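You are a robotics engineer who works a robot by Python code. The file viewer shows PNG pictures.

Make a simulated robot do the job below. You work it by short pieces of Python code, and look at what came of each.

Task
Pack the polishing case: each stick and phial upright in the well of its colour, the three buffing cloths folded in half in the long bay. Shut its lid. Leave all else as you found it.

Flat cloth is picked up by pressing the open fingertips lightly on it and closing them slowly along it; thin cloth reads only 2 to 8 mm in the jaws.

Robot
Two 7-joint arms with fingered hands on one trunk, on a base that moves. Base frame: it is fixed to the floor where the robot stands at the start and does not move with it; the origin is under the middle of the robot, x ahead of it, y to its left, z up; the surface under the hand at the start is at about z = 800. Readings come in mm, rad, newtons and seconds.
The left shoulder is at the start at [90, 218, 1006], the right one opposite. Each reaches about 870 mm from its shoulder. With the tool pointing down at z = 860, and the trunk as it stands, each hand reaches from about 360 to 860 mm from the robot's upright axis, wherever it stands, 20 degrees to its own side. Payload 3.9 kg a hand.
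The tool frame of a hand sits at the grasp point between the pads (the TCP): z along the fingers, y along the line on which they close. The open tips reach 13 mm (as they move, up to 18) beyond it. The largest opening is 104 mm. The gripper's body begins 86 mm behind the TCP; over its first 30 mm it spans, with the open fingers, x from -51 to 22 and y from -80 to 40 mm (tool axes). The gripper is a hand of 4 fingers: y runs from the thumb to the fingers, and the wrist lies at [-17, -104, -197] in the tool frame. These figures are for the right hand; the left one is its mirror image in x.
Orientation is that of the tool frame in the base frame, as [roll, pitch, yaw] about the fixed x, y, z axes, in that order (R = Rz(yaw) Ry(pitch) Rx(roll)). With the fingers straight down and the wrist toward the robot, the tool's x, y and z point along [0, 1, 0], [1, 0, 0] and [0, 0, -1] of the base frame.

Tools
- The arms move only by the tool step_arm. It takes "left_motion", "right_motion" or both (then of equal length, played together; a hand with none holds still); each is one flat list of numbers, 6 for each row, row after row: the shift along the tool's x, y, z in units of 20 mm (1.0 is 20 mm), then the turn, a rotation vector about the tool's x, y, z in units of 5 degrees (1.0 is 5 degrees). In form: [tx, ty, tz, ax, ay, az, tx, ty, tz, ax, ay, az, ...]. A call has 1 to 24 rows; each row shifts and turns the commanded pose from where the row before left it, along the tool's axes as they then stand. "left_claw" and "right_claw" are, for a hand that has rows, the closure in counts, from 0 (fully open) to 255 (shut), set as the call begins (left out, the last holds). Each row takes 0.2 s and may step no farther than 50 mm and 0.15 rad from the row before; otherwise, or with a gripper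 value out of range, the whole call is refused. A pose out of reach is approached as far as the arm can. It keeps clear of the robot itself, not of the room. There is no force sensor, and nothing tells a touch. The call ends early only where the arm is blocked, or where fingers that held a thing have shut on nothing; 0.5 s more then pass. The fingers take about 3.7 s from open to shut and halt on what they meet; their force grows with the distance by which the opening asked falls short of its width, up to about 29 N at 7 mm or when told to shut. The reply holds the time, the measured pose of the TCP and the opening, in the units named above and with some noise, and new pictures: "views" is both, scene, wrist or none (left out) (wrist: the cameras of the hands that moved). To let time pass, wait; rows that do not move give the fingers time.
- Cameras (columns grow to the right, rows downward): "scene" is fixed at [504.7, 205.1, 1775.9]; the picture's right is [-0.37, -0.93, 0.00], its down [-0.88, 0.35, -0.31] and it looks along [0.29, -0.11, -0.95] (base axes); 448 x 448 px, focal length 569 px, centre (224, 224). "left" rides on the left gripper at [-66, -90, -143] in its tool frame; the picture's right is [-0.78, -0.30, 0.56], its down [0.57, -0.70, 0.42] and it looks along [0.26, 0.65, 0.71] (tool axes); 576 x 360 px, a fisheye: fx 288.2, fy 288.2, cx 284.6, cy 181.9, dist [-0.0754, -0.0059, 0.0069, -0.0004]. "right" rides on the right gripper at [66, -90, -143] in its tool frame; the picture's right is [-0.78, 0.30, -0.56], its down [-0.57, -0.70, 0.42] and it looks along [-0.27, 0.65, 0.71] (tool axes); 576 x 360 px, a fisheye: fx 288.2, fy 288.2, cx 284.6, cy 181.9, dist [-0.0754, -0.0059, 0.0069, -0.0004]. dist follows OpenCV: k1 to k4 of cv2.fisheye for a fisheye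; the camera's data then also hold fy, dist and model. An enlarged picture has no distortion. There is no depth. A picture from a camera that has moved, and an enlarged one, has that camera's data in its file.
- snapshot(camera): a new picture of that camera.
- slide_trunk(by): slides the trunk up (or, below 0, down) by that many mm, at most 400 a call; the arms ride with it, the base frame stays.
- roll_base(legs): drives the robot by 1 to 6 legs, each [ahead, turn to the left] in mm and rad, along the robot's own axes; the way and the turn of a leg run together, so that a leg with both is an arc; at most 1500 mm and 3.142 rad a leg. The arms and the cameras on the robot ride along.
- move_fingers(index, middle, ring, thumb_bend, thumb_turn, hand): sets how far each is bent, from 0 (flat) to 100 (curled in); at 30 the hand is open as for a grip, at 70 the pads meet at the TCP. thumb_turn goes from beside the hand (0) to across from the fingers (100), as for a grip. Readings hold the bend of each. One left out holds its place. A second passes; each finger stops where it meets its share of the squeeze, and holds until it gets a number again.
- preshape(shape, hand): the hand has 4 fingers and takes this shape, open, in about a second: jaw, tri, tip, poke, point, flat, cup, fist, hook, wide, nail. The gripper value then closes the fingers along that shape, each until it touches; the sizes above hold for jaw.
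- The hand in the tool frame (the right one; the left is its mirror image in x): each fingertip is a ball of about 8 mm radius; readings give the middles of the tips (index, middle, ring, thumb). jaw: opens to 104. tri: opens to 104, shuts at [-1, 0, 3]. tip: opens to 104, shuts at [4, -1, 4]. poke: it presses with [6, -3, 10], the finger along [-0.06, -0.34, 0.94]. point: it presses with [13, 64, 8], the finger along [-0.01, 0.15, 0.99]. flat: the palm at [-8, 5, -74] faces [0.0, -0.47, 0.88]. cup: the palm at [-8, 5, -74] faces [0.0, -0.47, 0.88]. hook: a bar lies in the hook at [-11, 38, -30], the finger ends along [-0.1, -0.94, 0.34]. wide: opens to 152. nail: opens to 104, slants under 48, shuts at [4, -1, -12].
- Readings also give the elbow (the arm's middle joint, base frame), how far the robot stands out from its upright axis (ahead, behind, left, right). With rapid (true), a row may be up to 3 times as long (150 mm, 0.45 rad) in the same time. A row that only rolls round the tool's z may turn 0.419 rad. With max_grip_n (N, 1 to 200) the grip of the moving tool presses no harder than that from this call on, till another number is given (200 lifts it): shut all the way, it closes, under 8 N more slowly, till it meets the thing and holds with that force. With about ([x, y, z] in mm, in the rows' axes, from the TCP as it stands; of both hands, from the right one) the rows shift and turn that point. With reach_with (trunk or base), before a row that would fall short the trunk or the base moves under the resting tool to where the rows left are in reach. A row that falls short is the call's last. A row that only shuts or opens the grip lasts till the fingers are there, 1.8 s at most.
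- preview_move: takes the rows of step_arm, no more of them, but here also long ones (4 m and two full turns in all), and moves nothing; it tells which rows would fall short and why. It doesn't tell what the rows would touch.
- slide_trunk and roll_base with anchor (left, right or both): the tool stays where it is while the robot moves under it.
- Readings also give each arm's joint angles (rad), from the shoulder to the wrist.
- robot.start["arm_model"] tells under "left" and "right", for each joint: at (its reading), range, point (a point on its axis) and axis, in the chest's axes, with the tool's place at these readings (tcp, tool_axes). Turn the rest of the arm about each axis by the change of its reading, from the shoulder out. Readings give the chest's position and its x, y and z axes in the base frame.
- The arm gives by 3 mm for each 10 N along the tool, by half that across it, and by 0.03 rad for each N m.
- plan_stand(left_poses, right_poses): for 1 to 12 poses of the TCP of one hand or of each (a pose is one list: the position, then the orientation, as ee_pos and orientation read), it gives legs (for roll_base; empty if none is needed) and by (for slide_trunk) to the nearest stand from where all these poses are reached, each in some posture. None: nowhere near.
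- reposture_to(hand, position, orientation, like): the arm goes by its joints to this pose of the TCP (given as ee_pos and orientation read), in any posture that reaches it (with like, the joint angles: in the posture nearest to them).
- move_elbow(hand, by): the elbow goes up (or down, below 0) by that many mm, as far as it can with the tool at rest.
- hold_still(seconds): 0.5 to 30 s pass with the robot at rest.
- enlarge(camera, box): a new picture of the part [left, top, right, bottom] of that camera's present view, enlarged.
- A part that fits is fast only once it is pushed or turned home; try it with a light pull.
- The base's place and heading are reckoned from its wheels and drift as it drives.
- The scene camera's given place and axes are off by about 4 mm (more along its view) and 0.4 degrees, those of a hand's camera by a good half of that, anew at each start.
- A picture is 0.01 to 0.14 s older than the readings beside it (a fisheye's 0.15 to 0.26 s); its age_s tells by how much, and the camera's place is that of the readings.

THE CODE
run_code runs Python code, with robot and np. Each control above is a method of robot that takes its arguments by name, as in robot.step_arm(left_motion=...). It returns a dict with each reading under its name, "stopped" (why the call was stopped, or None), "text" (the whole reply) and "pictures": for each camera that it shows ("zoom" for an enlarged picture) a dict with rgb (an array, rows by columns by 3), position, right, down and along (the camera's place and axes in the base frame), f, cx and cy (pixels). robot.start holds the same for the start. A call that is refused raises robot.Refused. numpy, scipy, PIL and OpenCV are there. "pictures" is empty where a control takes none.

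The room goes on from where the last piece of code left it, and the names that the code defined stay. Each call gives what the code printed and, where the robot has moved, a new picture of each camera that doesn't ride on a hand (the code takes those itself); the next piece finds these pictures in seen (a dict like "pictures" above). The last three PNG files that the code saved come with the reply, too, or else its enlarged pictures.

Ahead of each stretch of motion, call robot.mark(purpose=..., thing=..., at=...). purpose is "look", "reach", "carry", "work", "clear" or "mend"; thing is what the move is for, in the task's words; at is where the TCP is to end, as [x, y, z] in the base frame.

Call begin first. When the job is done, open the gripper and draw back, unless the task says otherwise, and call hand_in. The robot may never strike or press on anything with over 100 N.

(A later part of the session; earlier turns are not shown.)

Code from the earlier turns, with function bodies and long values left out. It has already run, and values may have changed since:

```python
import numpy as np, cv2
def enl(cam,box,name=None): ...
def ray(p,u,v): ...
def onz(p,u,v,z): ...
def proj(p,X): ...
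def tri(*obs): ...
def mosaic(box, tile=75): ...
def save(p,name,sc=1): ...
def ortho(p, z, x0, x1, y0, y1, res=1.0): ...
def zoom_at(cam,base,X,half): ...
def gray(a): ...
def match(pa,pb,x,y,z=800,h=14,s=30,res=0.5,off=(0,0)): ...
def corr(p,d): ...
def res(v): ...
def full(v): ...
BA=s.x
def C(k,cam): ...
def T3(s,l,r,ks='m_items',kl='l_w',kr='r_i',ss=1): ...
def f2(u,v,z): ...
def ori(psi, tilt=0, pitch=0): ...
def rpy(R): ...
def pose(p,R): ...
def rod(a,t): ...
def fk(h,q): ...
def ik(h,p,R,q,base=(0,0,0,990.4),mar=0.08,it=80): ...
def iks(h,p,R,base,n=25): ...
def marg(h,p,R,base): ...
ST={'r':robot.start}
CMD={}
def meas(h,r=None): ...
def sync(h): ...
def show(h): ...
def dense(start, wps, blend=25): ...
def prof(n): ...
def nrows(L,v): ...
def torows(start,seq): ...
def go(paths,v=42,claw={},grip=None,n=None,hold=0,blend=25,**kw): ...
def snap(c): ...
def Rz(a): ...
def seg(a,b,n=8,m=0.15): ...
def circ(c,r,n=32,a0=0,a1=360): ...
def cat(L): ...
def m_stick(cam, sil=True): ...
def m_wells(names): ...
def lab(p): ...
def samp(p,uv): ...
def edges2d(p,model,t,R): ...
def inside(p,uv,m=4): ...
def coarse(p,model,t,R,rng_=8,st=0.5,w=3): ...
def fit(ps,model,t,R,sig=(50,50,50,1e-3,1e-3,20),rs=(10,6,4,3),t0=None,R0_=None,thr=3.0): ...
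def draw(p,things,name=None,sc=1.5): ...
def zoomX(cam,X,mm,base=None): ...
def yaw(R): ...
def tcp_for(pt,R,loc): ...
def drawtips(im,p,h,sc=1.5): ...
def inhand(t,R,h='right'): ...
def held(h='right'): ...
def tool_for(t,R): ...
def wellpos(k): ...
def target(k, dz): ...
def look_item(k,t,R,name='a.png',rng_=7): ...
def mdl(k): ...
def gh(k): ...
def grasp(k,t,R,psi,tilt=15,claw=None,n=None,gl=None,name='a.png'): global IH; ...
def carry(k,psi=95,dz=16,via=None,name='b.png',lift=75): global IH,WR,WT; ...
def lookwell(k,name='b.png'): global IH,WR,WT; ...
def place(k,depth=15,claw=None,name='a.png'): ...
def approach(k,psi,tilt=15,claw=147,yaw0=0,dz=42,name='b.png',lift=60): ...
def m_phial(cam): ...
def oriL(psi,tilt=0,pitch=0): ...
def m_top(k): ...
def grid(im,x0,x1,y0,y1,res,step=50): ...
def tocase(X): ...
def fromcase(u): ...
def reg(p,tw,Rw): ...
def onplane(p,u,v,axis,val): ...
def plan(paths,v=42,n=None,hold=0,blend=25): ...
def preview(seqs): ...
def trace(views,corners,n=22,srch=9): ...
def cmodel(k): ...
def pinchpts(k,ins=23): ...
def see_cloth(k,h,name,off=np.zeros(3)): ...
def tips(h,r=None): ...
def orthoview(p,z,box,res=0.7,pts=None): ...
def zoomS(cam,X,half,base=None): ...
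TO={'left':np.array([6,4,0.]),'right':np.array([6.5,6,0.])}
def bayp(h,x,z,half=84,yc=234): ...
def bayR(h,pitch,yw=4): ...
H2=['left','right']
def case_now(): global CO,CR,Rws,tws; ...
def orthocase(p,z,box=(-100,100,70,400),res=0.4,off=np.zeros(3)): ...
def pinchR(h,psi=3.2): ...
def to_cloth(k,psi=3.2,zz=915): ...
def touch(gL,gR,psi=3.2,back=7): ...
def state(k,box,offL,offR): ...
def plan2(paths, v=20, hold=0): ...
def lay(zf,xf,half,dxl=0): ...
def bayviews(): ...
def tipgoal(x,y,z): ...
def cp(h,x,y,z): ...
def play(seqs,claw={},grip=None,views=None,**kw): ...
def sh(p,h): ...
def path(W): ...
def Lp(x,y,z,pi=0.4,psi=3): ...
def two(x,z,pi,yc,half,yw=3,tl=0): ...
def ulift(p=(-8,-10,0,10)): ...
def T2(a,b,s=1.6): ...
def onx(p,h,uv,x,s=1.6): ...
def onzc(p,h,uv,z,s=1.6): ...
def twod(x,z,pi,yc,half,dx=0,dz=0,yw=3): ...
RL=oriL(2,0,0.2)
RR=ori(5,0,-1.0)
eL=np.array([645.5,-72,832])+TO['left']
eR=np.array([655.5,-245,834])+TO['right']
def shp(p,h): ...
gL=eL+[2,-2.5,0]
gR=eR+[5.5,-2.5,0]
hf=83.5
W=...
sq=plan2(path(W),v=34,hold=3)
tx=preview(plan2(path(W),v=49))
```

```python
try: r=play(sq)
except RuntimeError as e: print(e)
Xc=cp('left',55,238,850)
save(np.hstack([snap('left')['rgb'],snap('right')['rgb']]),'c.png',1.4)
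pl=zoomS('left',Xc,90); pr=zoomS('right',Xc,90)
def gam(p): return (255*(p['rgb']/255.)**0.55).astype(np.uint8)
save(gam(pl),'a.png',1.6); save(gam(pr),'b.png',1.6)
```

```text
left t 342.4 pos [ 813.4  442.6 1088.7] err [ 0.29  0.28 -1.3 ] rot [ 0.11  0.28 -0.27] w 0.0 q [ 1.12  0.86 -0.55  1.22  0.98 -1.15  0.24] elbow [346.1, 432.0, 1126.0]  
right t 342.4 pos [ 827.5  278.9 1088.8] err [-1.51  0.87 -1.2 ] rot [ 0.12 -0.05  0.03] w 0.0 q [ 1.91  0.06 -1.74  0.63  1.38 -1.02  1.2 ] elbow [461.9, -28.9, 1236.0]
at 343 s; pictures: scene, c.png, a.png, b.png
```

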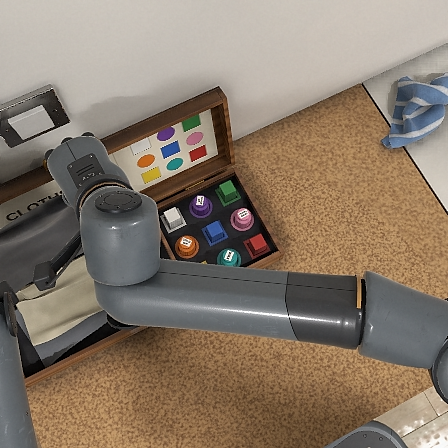

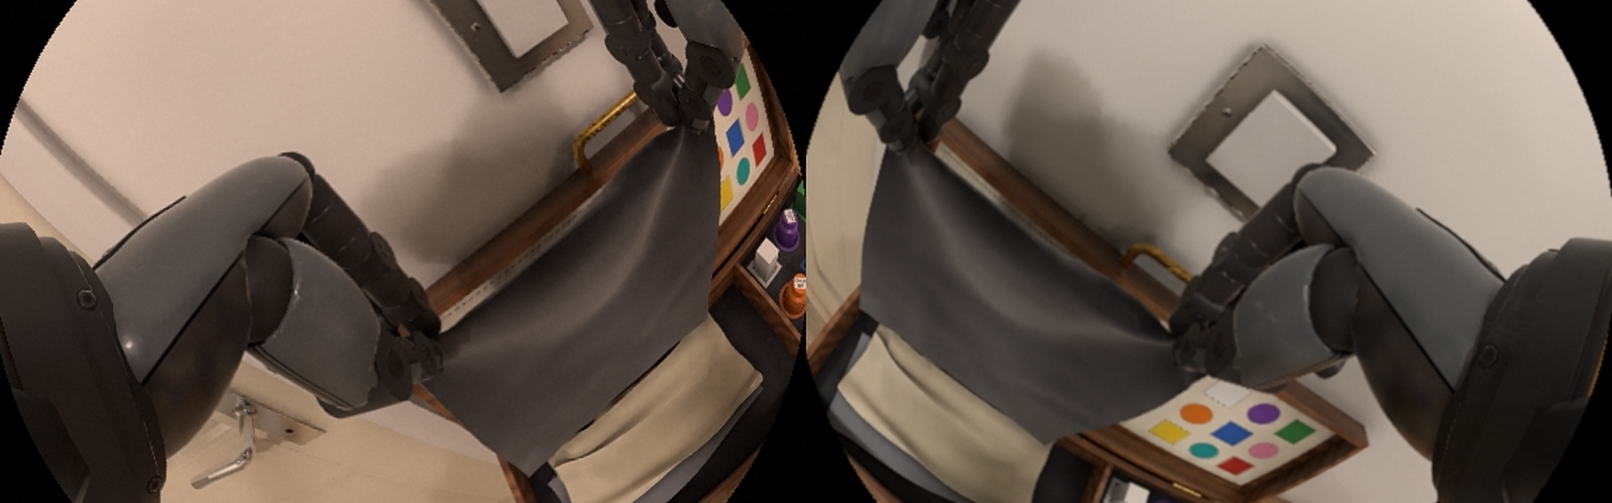

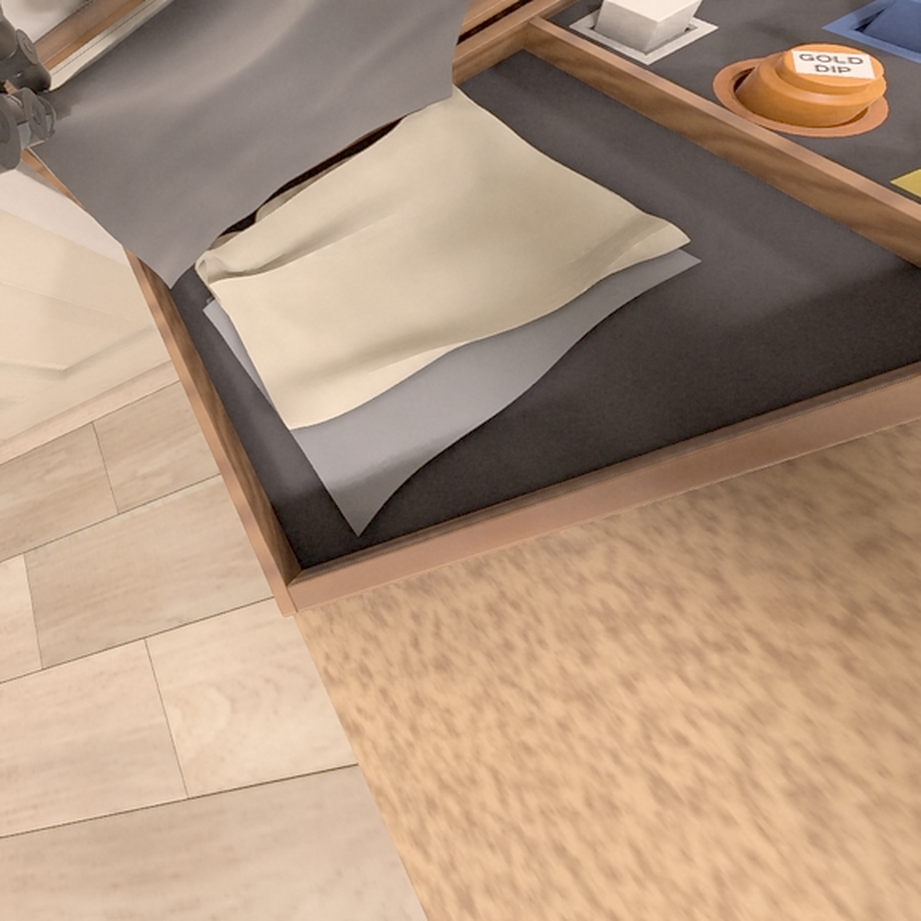

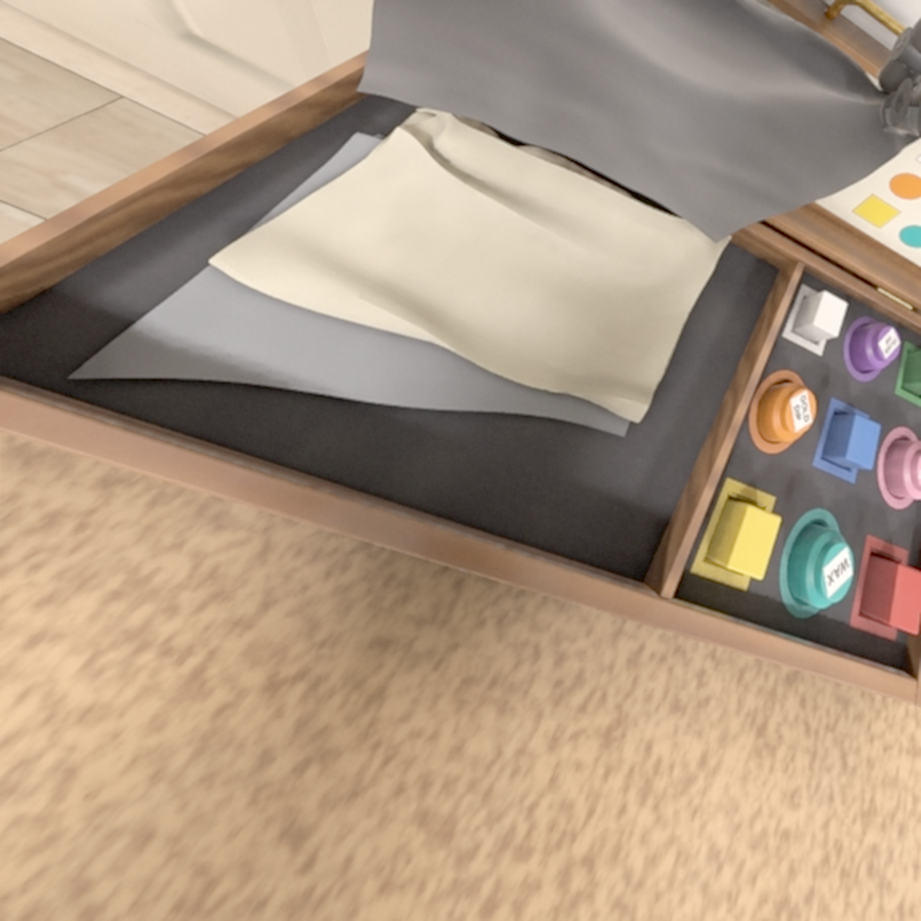

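```python
for z in [860,870,880]:
    print(z,[onzc(pl,'left',u,z) for u in [(170,290),(300,175),(452,96)]]); print('   ',[onzc(pr,'right',u,z) for u in [(359,90),(550,150),(716,241)]])
print([onzc(pl,'left',u,823) for u in [(359,535),(701,261)]]); print([onzc(pr,'right',u,823) for u in [(68,377),(626,436)]])
for h in H2: print(h,np.array([tocase(t-TO[h]) for t in tips(h)]))
save(np.hstack([gam(zoomX('right',CMD['left'][0]-[0,0,12],35)),gam(zoomX('left',CMD['right'][0]-[0,0,12],35))]),'a.png',1.1)
save(gam(mosaic([0,175,150,325])),'b.png',1)
```

```text
860 [array([ 46.9, 365.4, 860. ]), array([ 68.5, 247.7, 860. ]), array([ 64.8, 147.3, 860. ])]
    [array([ 44.7, 373.2, 860. ]), array([ 63.4, 278.1, 860. ]), array([ 63.1, 154. , 860. ])]
870 [array([ 44.1, 362.6, 870. ]), array([ 65. , 248.2, 870. ]), array([ 61.4, 150.7, 870. ])]
    [array([ 41.9, 368.8, 870. ]), array([ 60.1, 276.4, 870. ]), array([ 59.8, 155.7, 870. ])]
880 [array([ 41.3, 359.8, 880. ]), array([ 61.6, 248.8, 880. ]), array([ 58.1, 154.1, 880. ])]
    [array([ 39.1, 364.3, 880. ]), array([ 56.8, 274.6, 880. ]), array([ 56.5, 157.5, 880. ])]
[array([-72.1, 342.1, 823. ]), array([-33.3, 131.5, 823. ])]
[array([-74.4, 349.2, 823. ]), array([-34.1, 135.9, 823. ])]
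left [[  66.07  314.66 1085.26]
 [  60.84  332.42 1087.24]
 [  51.85  321.56 1083.87]]
right [[  68.32  162.6  1085.49]
 [  70.05  144.86 1084.21]
 [  59.56  154.57 1083.73]]
at 344 s; pictures: a.png, b.png
```

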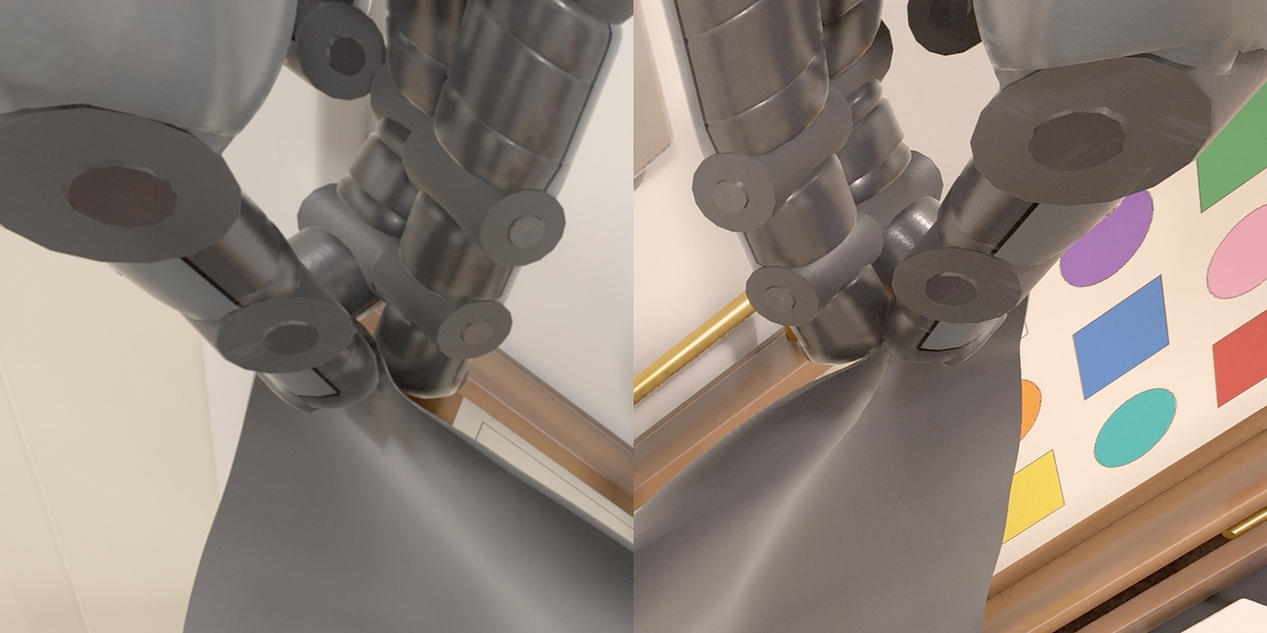

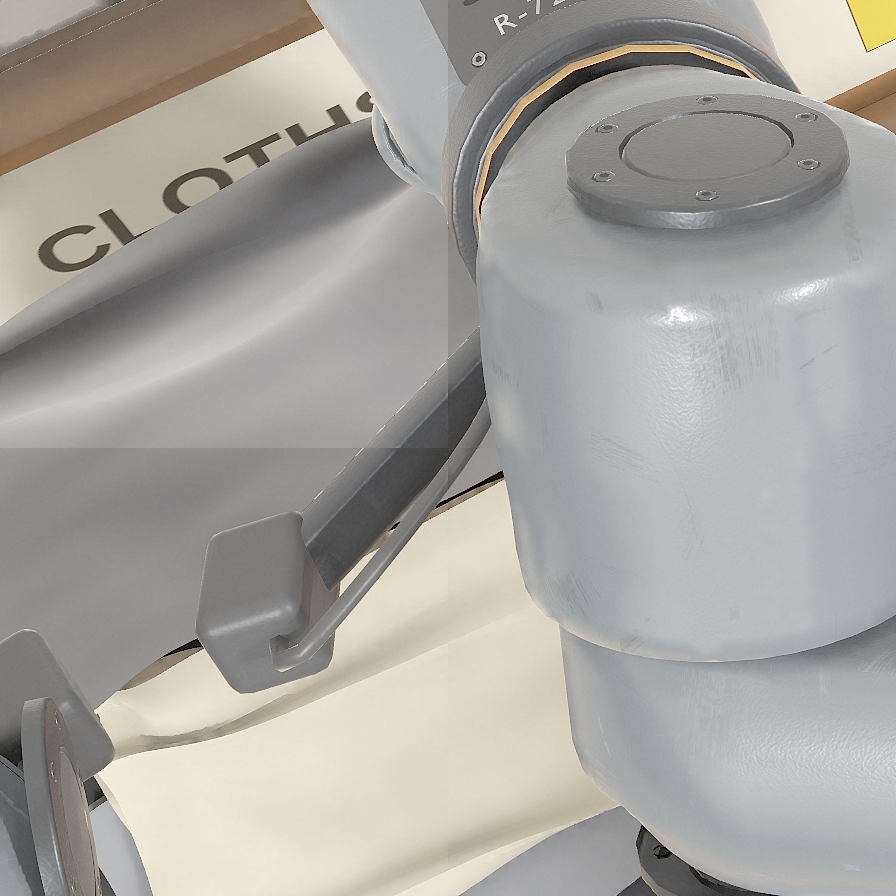

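```python
W=[twod(70,1079,12,238,hf,10,-13),twod(60,1064,12,238,hf,10,-14),twod(14,1020,11,238,hf,8,-14),twod(-60,936,10,238,hf,5,-14)]
robot.mark(purpose='work',thing='black buffing cloth',at=list(map(float,W[-1]['right'][0])))
sq=plan2(path(W),v=16,hold=2); tx=preview(sq); print(len(sq['left']),tx[:100]); assert 'every row' in tx
try: r=play(sq)
except RuntimeError as e: print(e)
save(np.hstack([gam(snap('left')),gam(snap('right'))]),'c.png',1.4)
S_=corr(mosaic([0,215,225,440]),BA[:6]); S_['rgb']=gam(S_); save(orthocase(S_,836),'a.png',1.2)
save(np.hstack([gam(zoomS('right',cp('right',25,345,835),45)),gam(zoomS('left',cp('left',25,150,835),45))]),'b.png',1.3)
```

```text
19 every row is in reach
left fingertips at the last pose, as now bent (base frame): [[693.0, 425.0, 91
left t 347.5 pos [692.6 431.9 921.1] err [-0.03  0.74 -0.9 ] rot [-0.12  0.16 -0.04] w 0.0 q [ 0.47  1.03 -0.43  1.79  0.8  -0.98  0.47] elbow [211.0, 480.0, 1034.8]  
right t 347.5 pos [703.2 267.7 933.6] err [-0.35  1.29 -2.4 ] rot [ 0.25 -0.14 -0.08] w 0.0 q [ 1.85  0.27 -1.89  1.43  1.01 -1.08  1.91] elbow [496.2, -87.9, 1238.0]
at 348 s; pictures: scene, c.png, a.png, b.png
```

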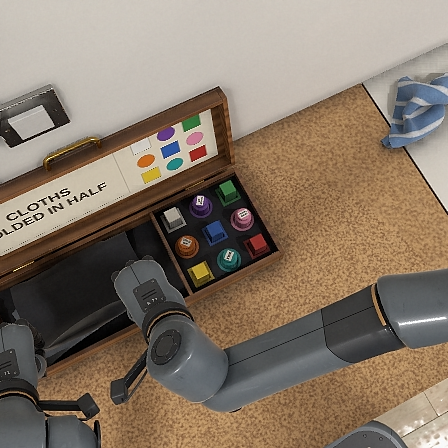

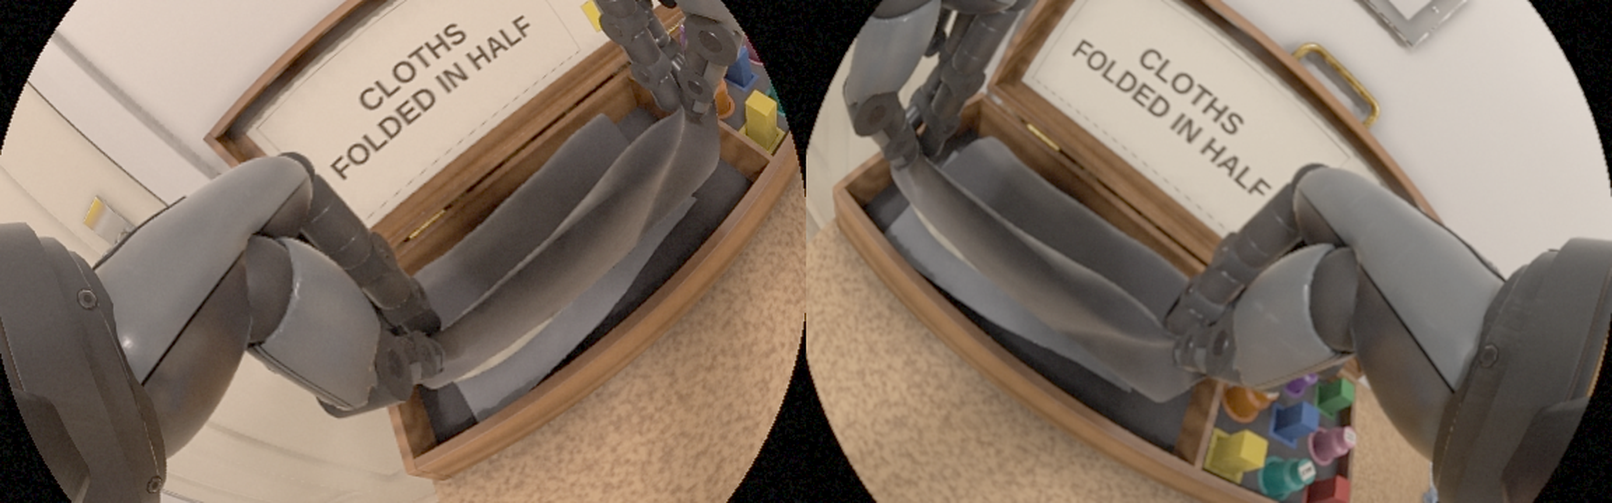

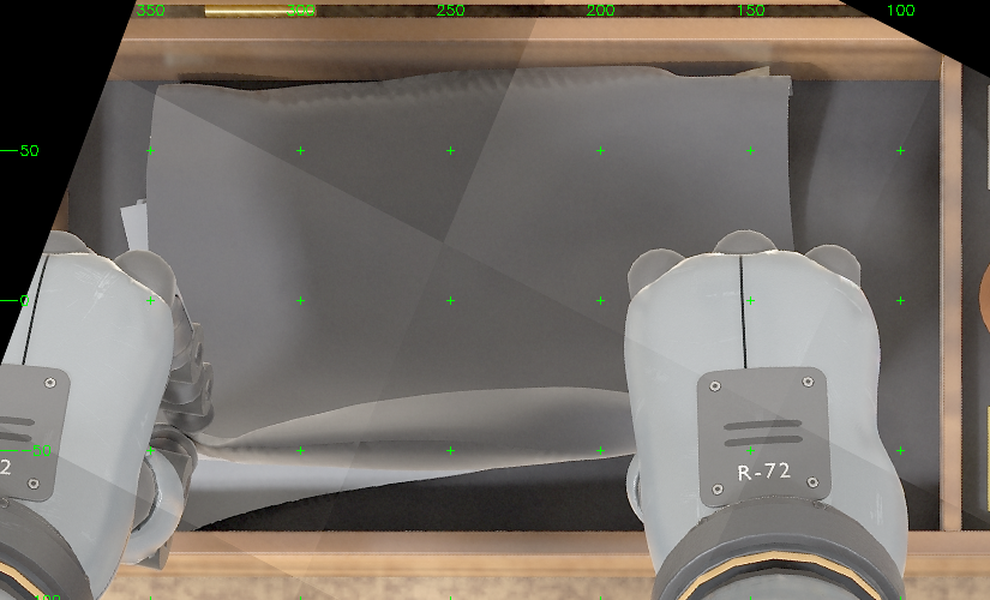

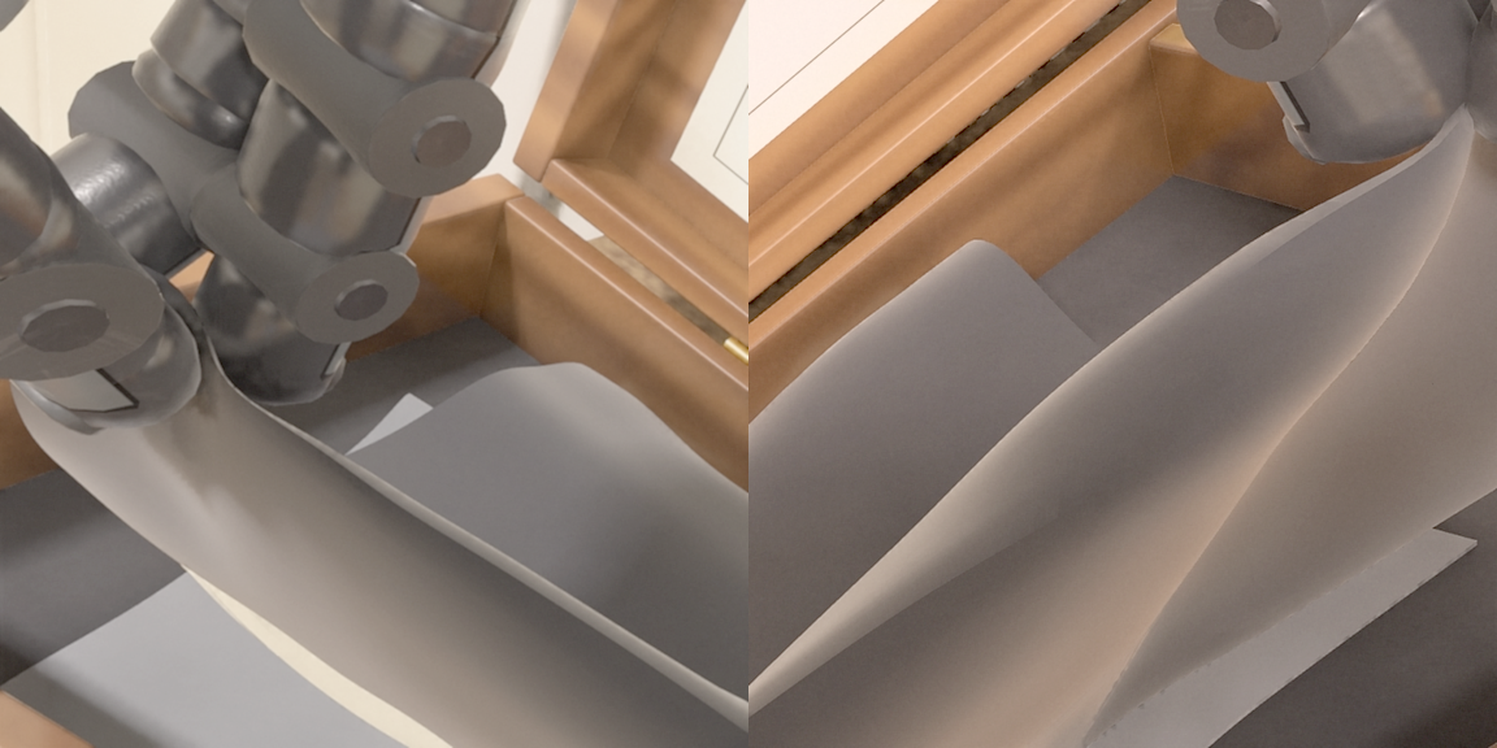

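```python
Sc=snap('scene')
def sz(X,half=19):
    u=proj(corr(Sc,BA[:6]),fromcase(X)); l=int(min(max(u[0]-half,0),448-2*half)); t=int(u[1]-half); return enl('scene',[l,t,l+2*half,t+2*half])
save(np.hstack([gam(sz([62,340,840])),gam(sz([62,145,840]))]),'a.png',1.6)
save(np.hstack([gam(sz([62,280,840])),gam(sz([62,210,840]))]),'b.png',1.6)
```

```text
at 348 s; pictures: a.png, b.png
```

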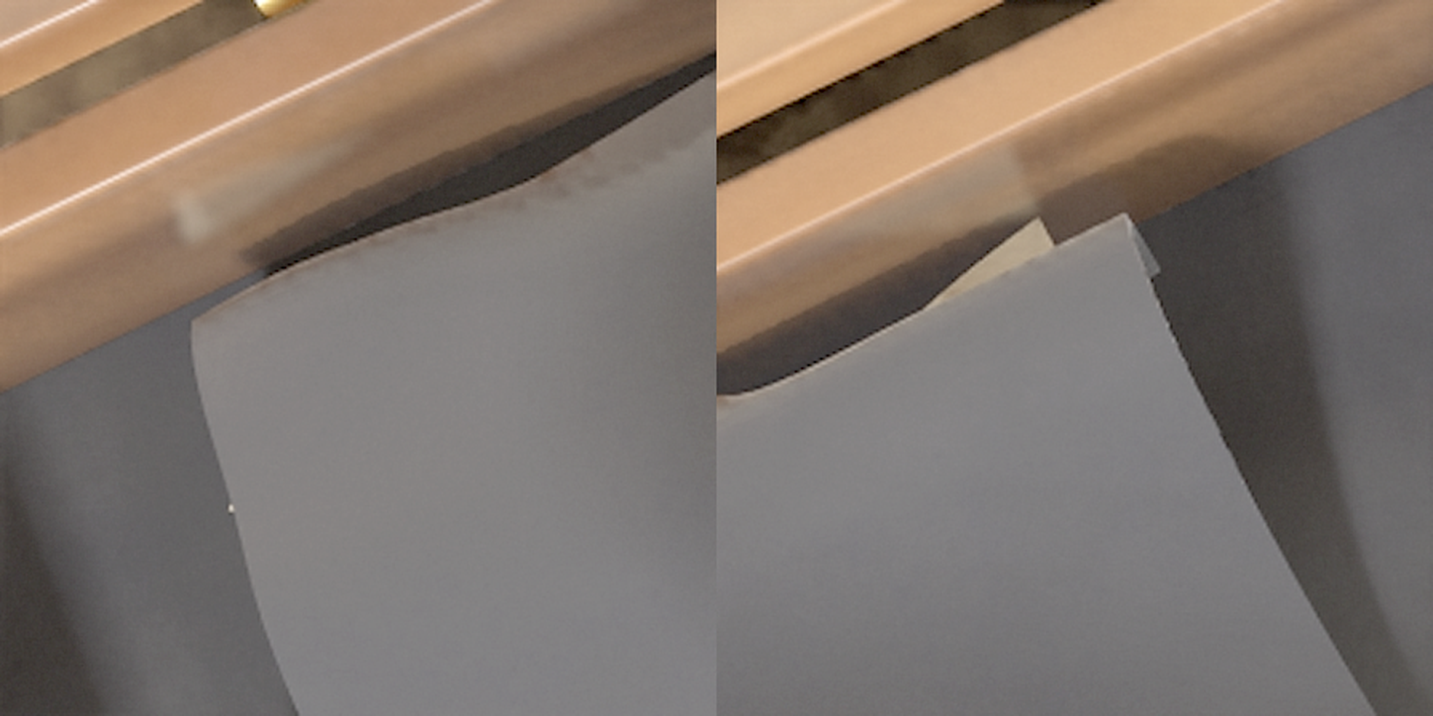

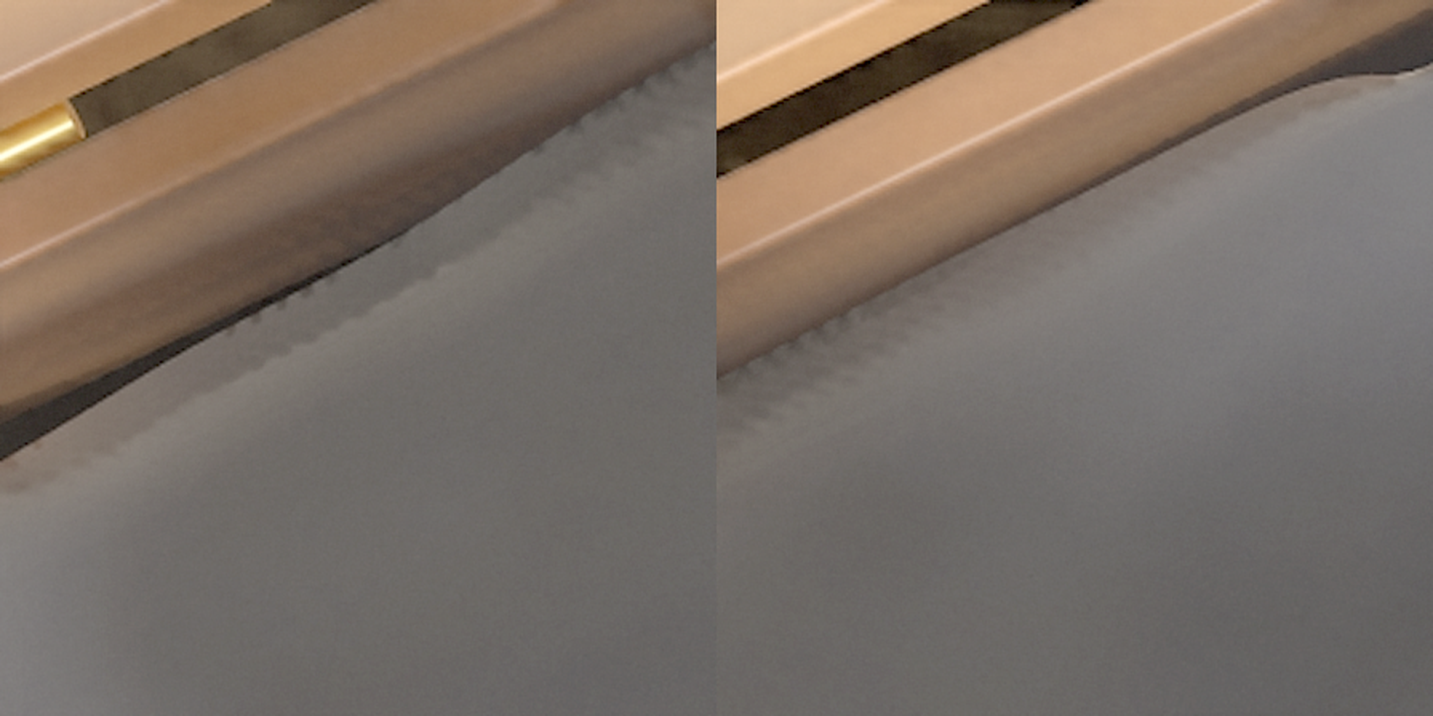

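```python
W=[twod(-62,1004,9,238,hf,5,-14)]
robot.mark(purpose='mend',thing='black buffing cloth',at=list(map(float,W[-1]['right'][0])))
sq=plan2(path(W),v=14,hold=2)
try: r=play(sq)
except RuntimeError as e: print(e)
S_=corr(mosaic([0,215,225,440]),BA[:6]); S_['rgb']=gam(S_); save(orthocase(S_,840),'a.png',1.2)
Sc=snap('scene')
save(np.hstack([gam(sz([55,340,840],22)),gam(sz([55,150,840],22))]),'b.png',1.6)
save(np.hstack([gam(snap('left')),gam(snap('right'))]),'c.png',1.4)
```

```text
left t 349.4 pos [690.6 431.9 988.6] err [-0.04  0.92 -1.4 ] rot [ 0.29 -0.02 -0.04] w 0.0 q [ 0.57  1.09 -0.38  1.83  0.91 -1.12  0.46] elbow [224.1, 488.0, 1061.0]  
right t 349.4 pos [ 700.5  267.6 1001.5] err [-1.06  1.37 -2.5 ] rot [ 0.2  -0.58 -0.02] w 0.0 q [ 1.96  0.34 -1.82  1.47  1.15 -1.12  1.81] elbow [488.0, -97.0, 1276.1]
at 350 s; pictures: scene, a.png, b.png, c.png
```

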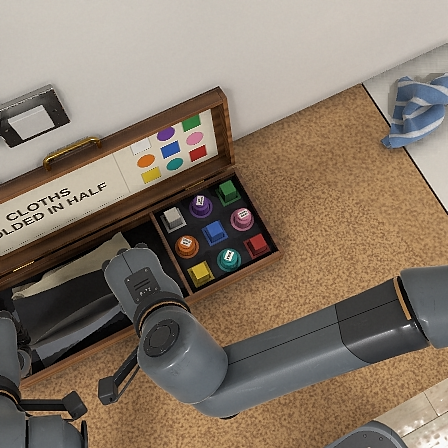

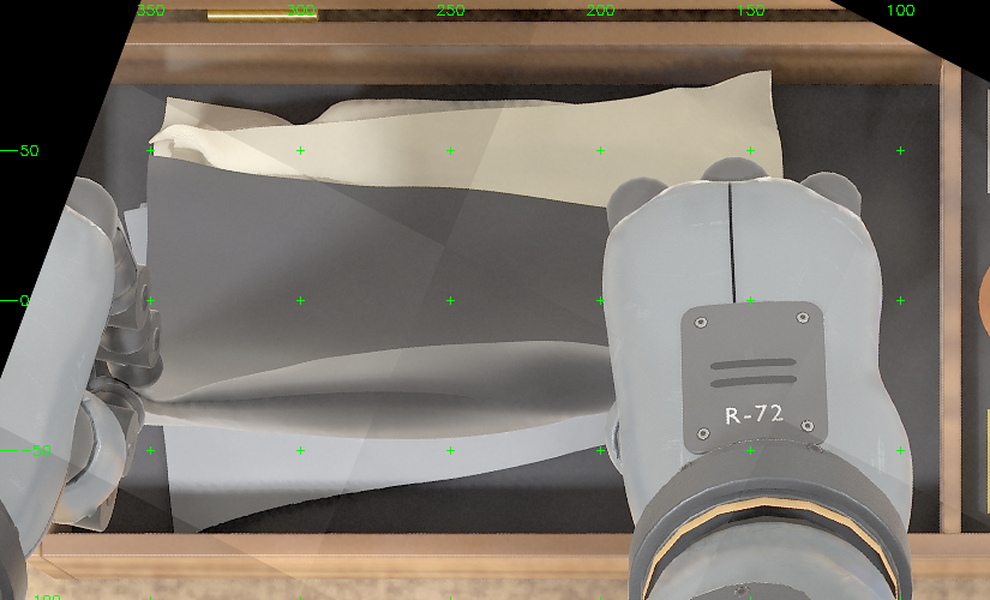

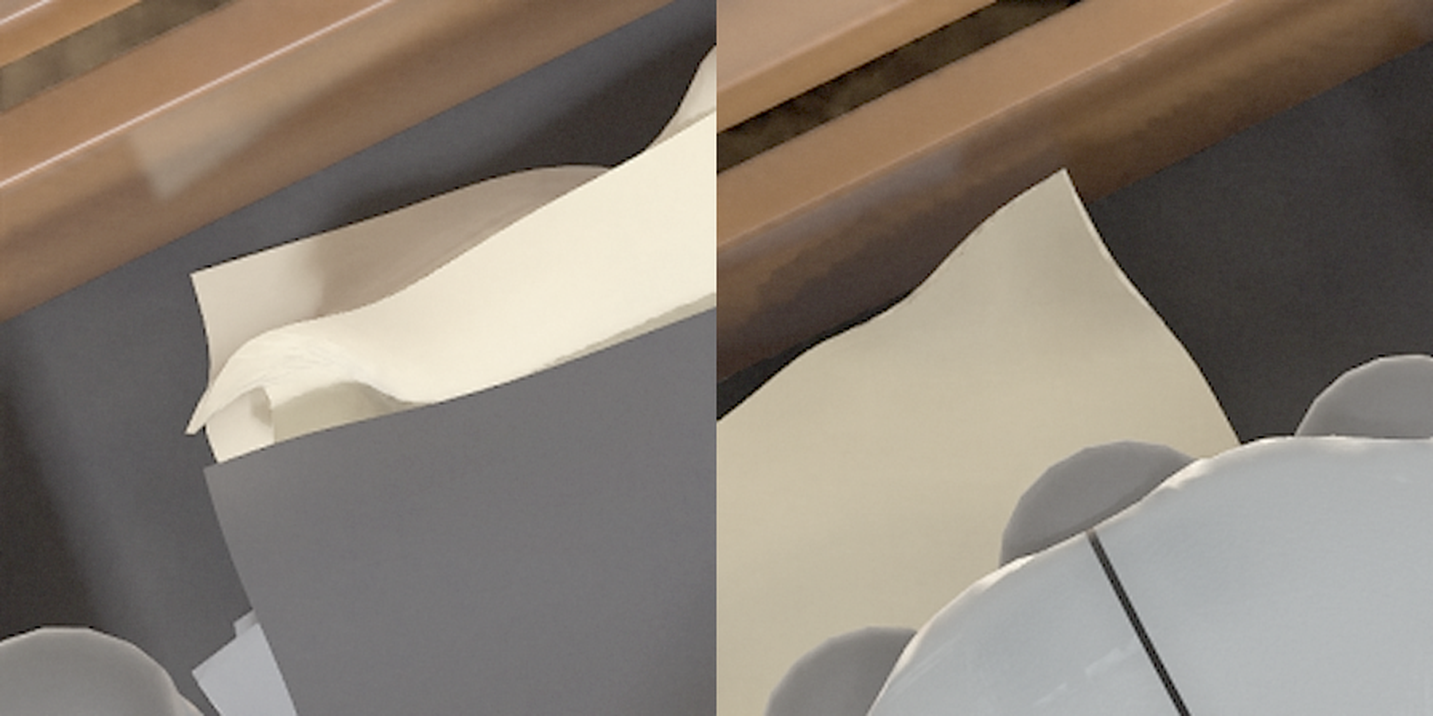

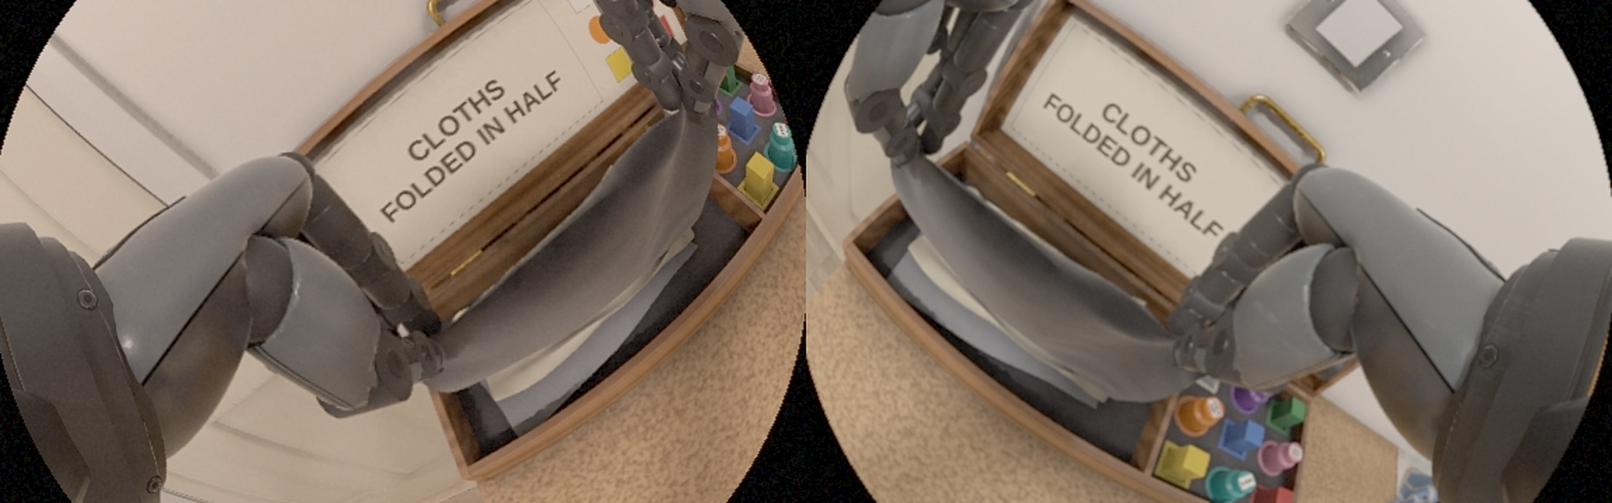

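```python
W=[twod(-10,1056,10,238,hf,5,-12),twod(30,1082,11,238,hf,6,-12),twod(64,1081,12,238,hf,6,-12)]
robot.mark(purpose='mend',thing='black buffing cloth',at=list(map(float,twod(-43,1003,9,238,hf)['right'][0])))
sq=plan2(path(W),v=24,hold=0)
try:
    r=play(sq)
    W=[twod(48,1068,12,238,hf,4,-11),twod(18,1052,11,238,hf,0,-9),twod(-12,1031,10,238,hf,-4,-7),twod(-43,1003,9,238,hf,-7,-6)]
    r=play(plan2(path(W),v=16,hold=1))
except RuntimeError as e: print(e)
S_=corr(mosaic([0,215,225,440]),BA[:6]); S_['rgb']=gam(S_); save(orthocase(S_,840),'a.png',1.2)
save(np.hstack([gam(snap('left')),gam(snap('right'))]),'c.png',1.4)
```

```text
left t 351.8 pos [ 817.5  442.7 1067.9] err [ 0.4   0.01 -1.1 ] rot [ 0.28  0.12 -0.21] w 0.0 q [ 1.09  0.84 -0.54  1.22  0.95 -1.11  0.23] elbow [345.9, 430.0, 1114.0]  
right t 351.8 pos [ 825.4  278.6 1078.8] err [-1.62  0.75 -2.2 ] rot [ 0.12 -0.05  0.09] w 0.0 q [ 1.9   0.08 -1.74  0.68  1.34 -1.02  1.24] elbow [467.0, -35.0, 1234.9]  
left t 354.4 pos [698.  432.4 996.1] err [ 0.39  0.78 -0.9 ] rot [0.16 0.21 0.02] w 0.0 q [ 0.61  1.08 -0.4   1.8   0.93 -1.13  0.45] elbow [232.1, 487.0, 1066.9]  
right t 354.4 pos [ 720.2  269.2 1000.6] err [-0.28  1.22 -2.4 ] rot [-0.09 -0.22 -0.08] w 0.0 q [ 1.93  0.31 -1.82  1.38  1.16 -1.1   1.75] elbow [488.9, -92.0, 1267.9]
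at 355 s; pictures: scene, a.png, c.png
```

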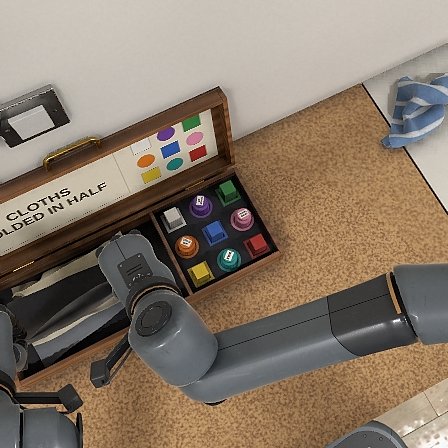

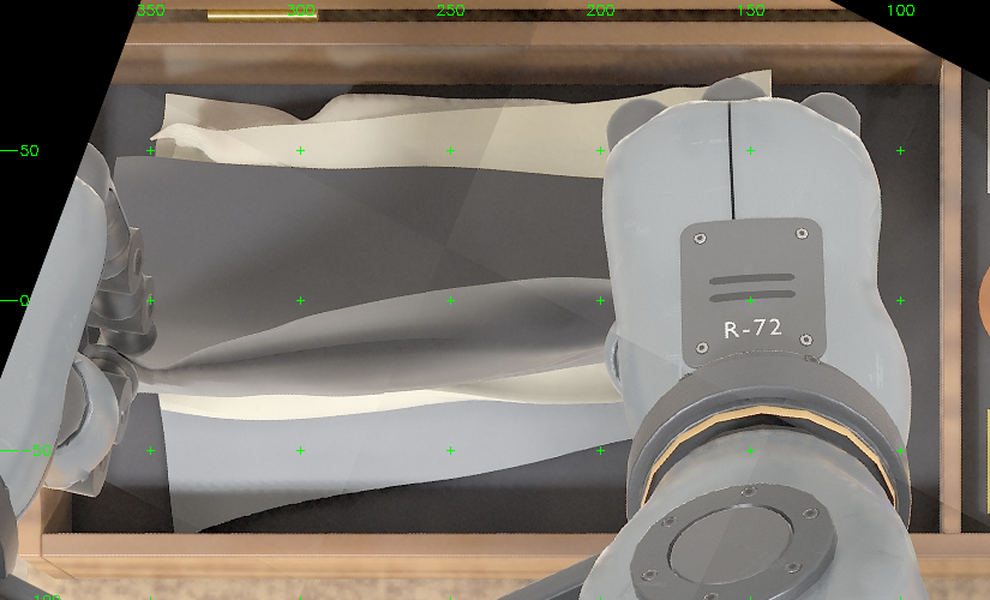

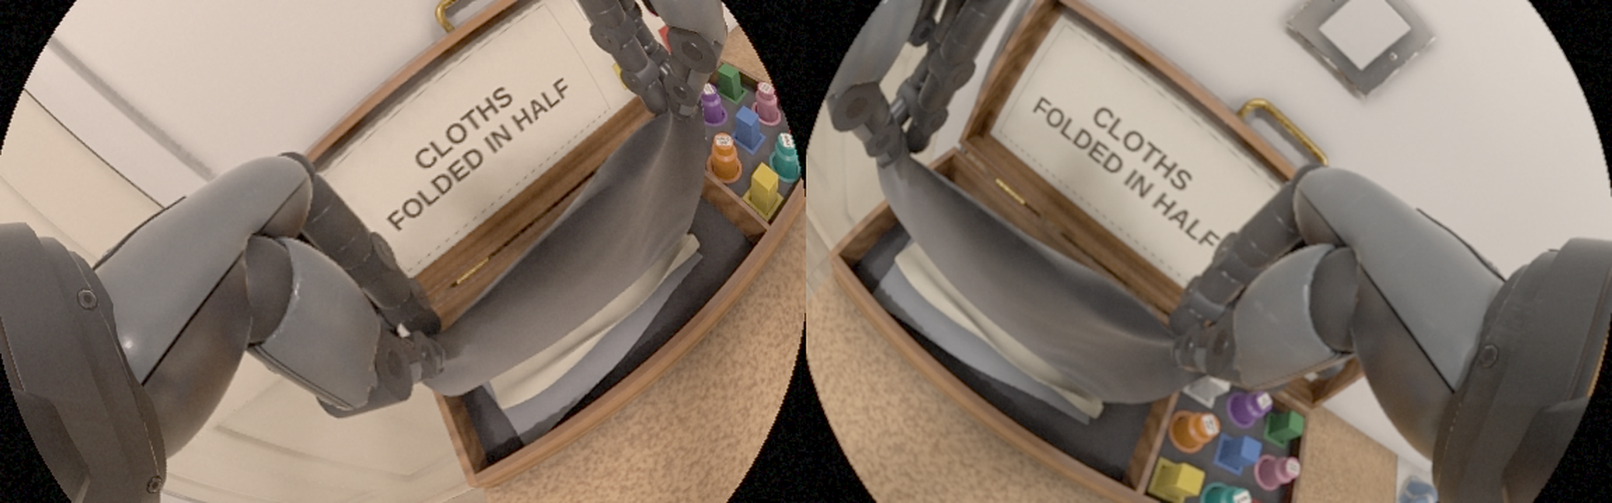

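```python
W=[twod(-56,970,9,243,hf,-1,-10),twod(-62,931,9,248,hf,5,-13)]
robot.mark(purpose='work',thing='black buffing cloth',at=list(map(float,W[-1]['right'][0])))
try: r=play(plan2(path(W),v=16,hold=1))
except RuntimeError as e: print(e)
S_=corr(mosaic([0,215,225,440]),BA[:6]); S_['rgb']=gam(S_); save(orthocase(S_,838),'a.png',1.2)
save(np.hstack([gam(snap('left')),gam(snap('right'))]),'c.png',1.4)
```

```text
left t 356.9 pos [689.6 441.9 916.8] err [-0.11  0.97 -1.2 ] rot [0.28 0.32 0.02] w 0.0 q [ 0.47  1.04 -0.43  1.77  0.83 -0.98  0.44] elbow [209.9, 481.0, 1038.0]  
right t 356.9 pos [699.7 277.2 928.6] err [-0.93  1.02 -2.4 ] rot [-0.1  -0.1  -0.08] w 0.0 q [ 1.85  0.23 -1.89  1.38  1.06 -1.07  1.89] elbow [490.9, -75.9, 1233.8]
at 357 s; pictures: scene, a.png, c.png
```

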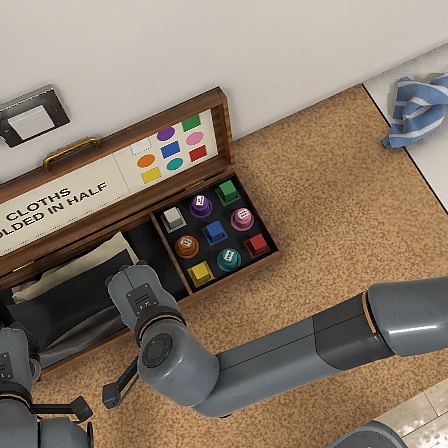

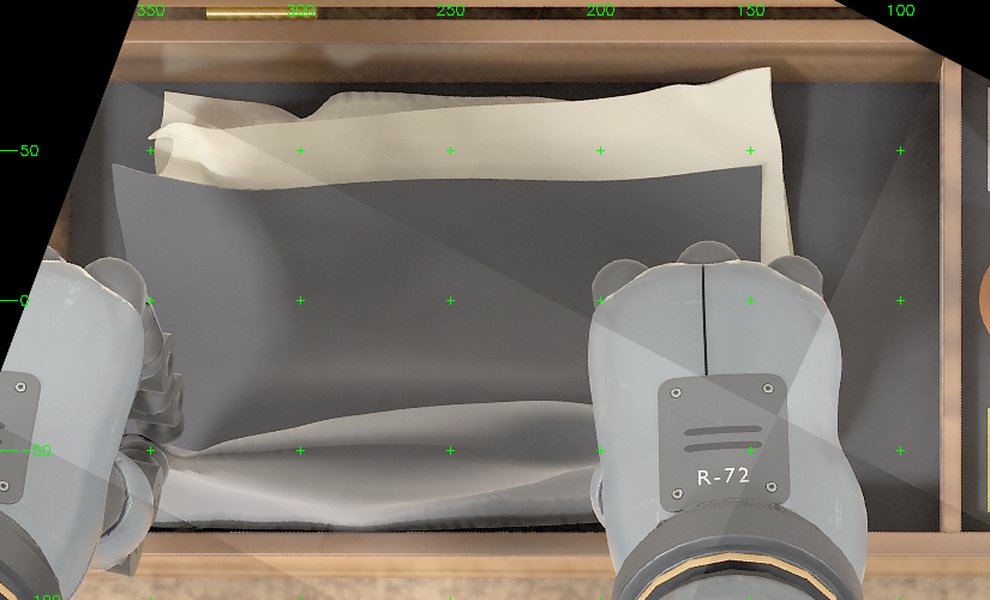

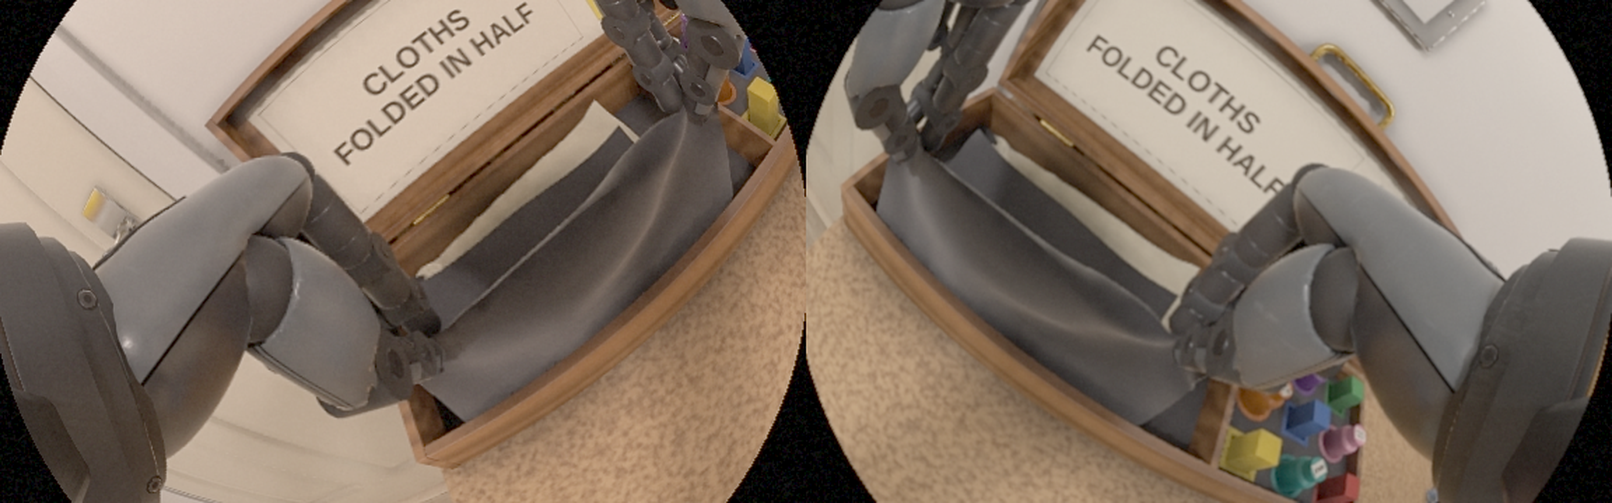

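```python
W=[twod(-22,903,15,250,84,0,-7),twod(23,868,20,251,84,-2,1)]
robot.mark(purpose='work',thing='black buffing cloth',at=list(map(float,W[-1]['right'][0])))
sq=plan2(path(W),v=16,hold=2); tx=preview(sq); print(len(sq['left']),tx[:100]); assert 'every row' in tx
try: r=play(sq)
except RuntimeError as e: print(e)
S_=corr(mosaic([0,215,225,440]),BA[:6]); S_['rgb']=gam(S_); save(orthocase(S_,840),'a.png',1.2)
save(np.hstack([gam(zoomS('right',cp('right',-5,345,838),70)),gam(zoomS('left',cp('left',-5,150,838),70))]),'b.png',1.3)
save(np.hstack([gam(snap('left')),gam(snap('right'))]),'c.png',1.4)
```

```text
11 every row is in reach
left fingertips at the last pose, as now bent (base frame): [[768.0, 445.0, 86
left t 359.2 pos [766.6 452.5 868. ] err [-0.46  0.89 -1.  ] rot [ 0.28  0.09 -0.27] w 0.0 q [ 0.55  0.83 -0.51  1.44  0.67 -0.65  0.36] elbow [251.2, 445.0, 1003.0]  
right t 359.2 pos [784.4 287.9 866.3] err [-0.64  1.39 -1.7 ] rot [ 0.14 -0.18 -0.2 ] w 0.0 q [ 1.64  0.   -2.07  0.9   0.84 -0.9   1.95] elbow [476.1, -41.1, 1151.0]
at 359 s; pictures: scene, a.png, b.png, c.png
```

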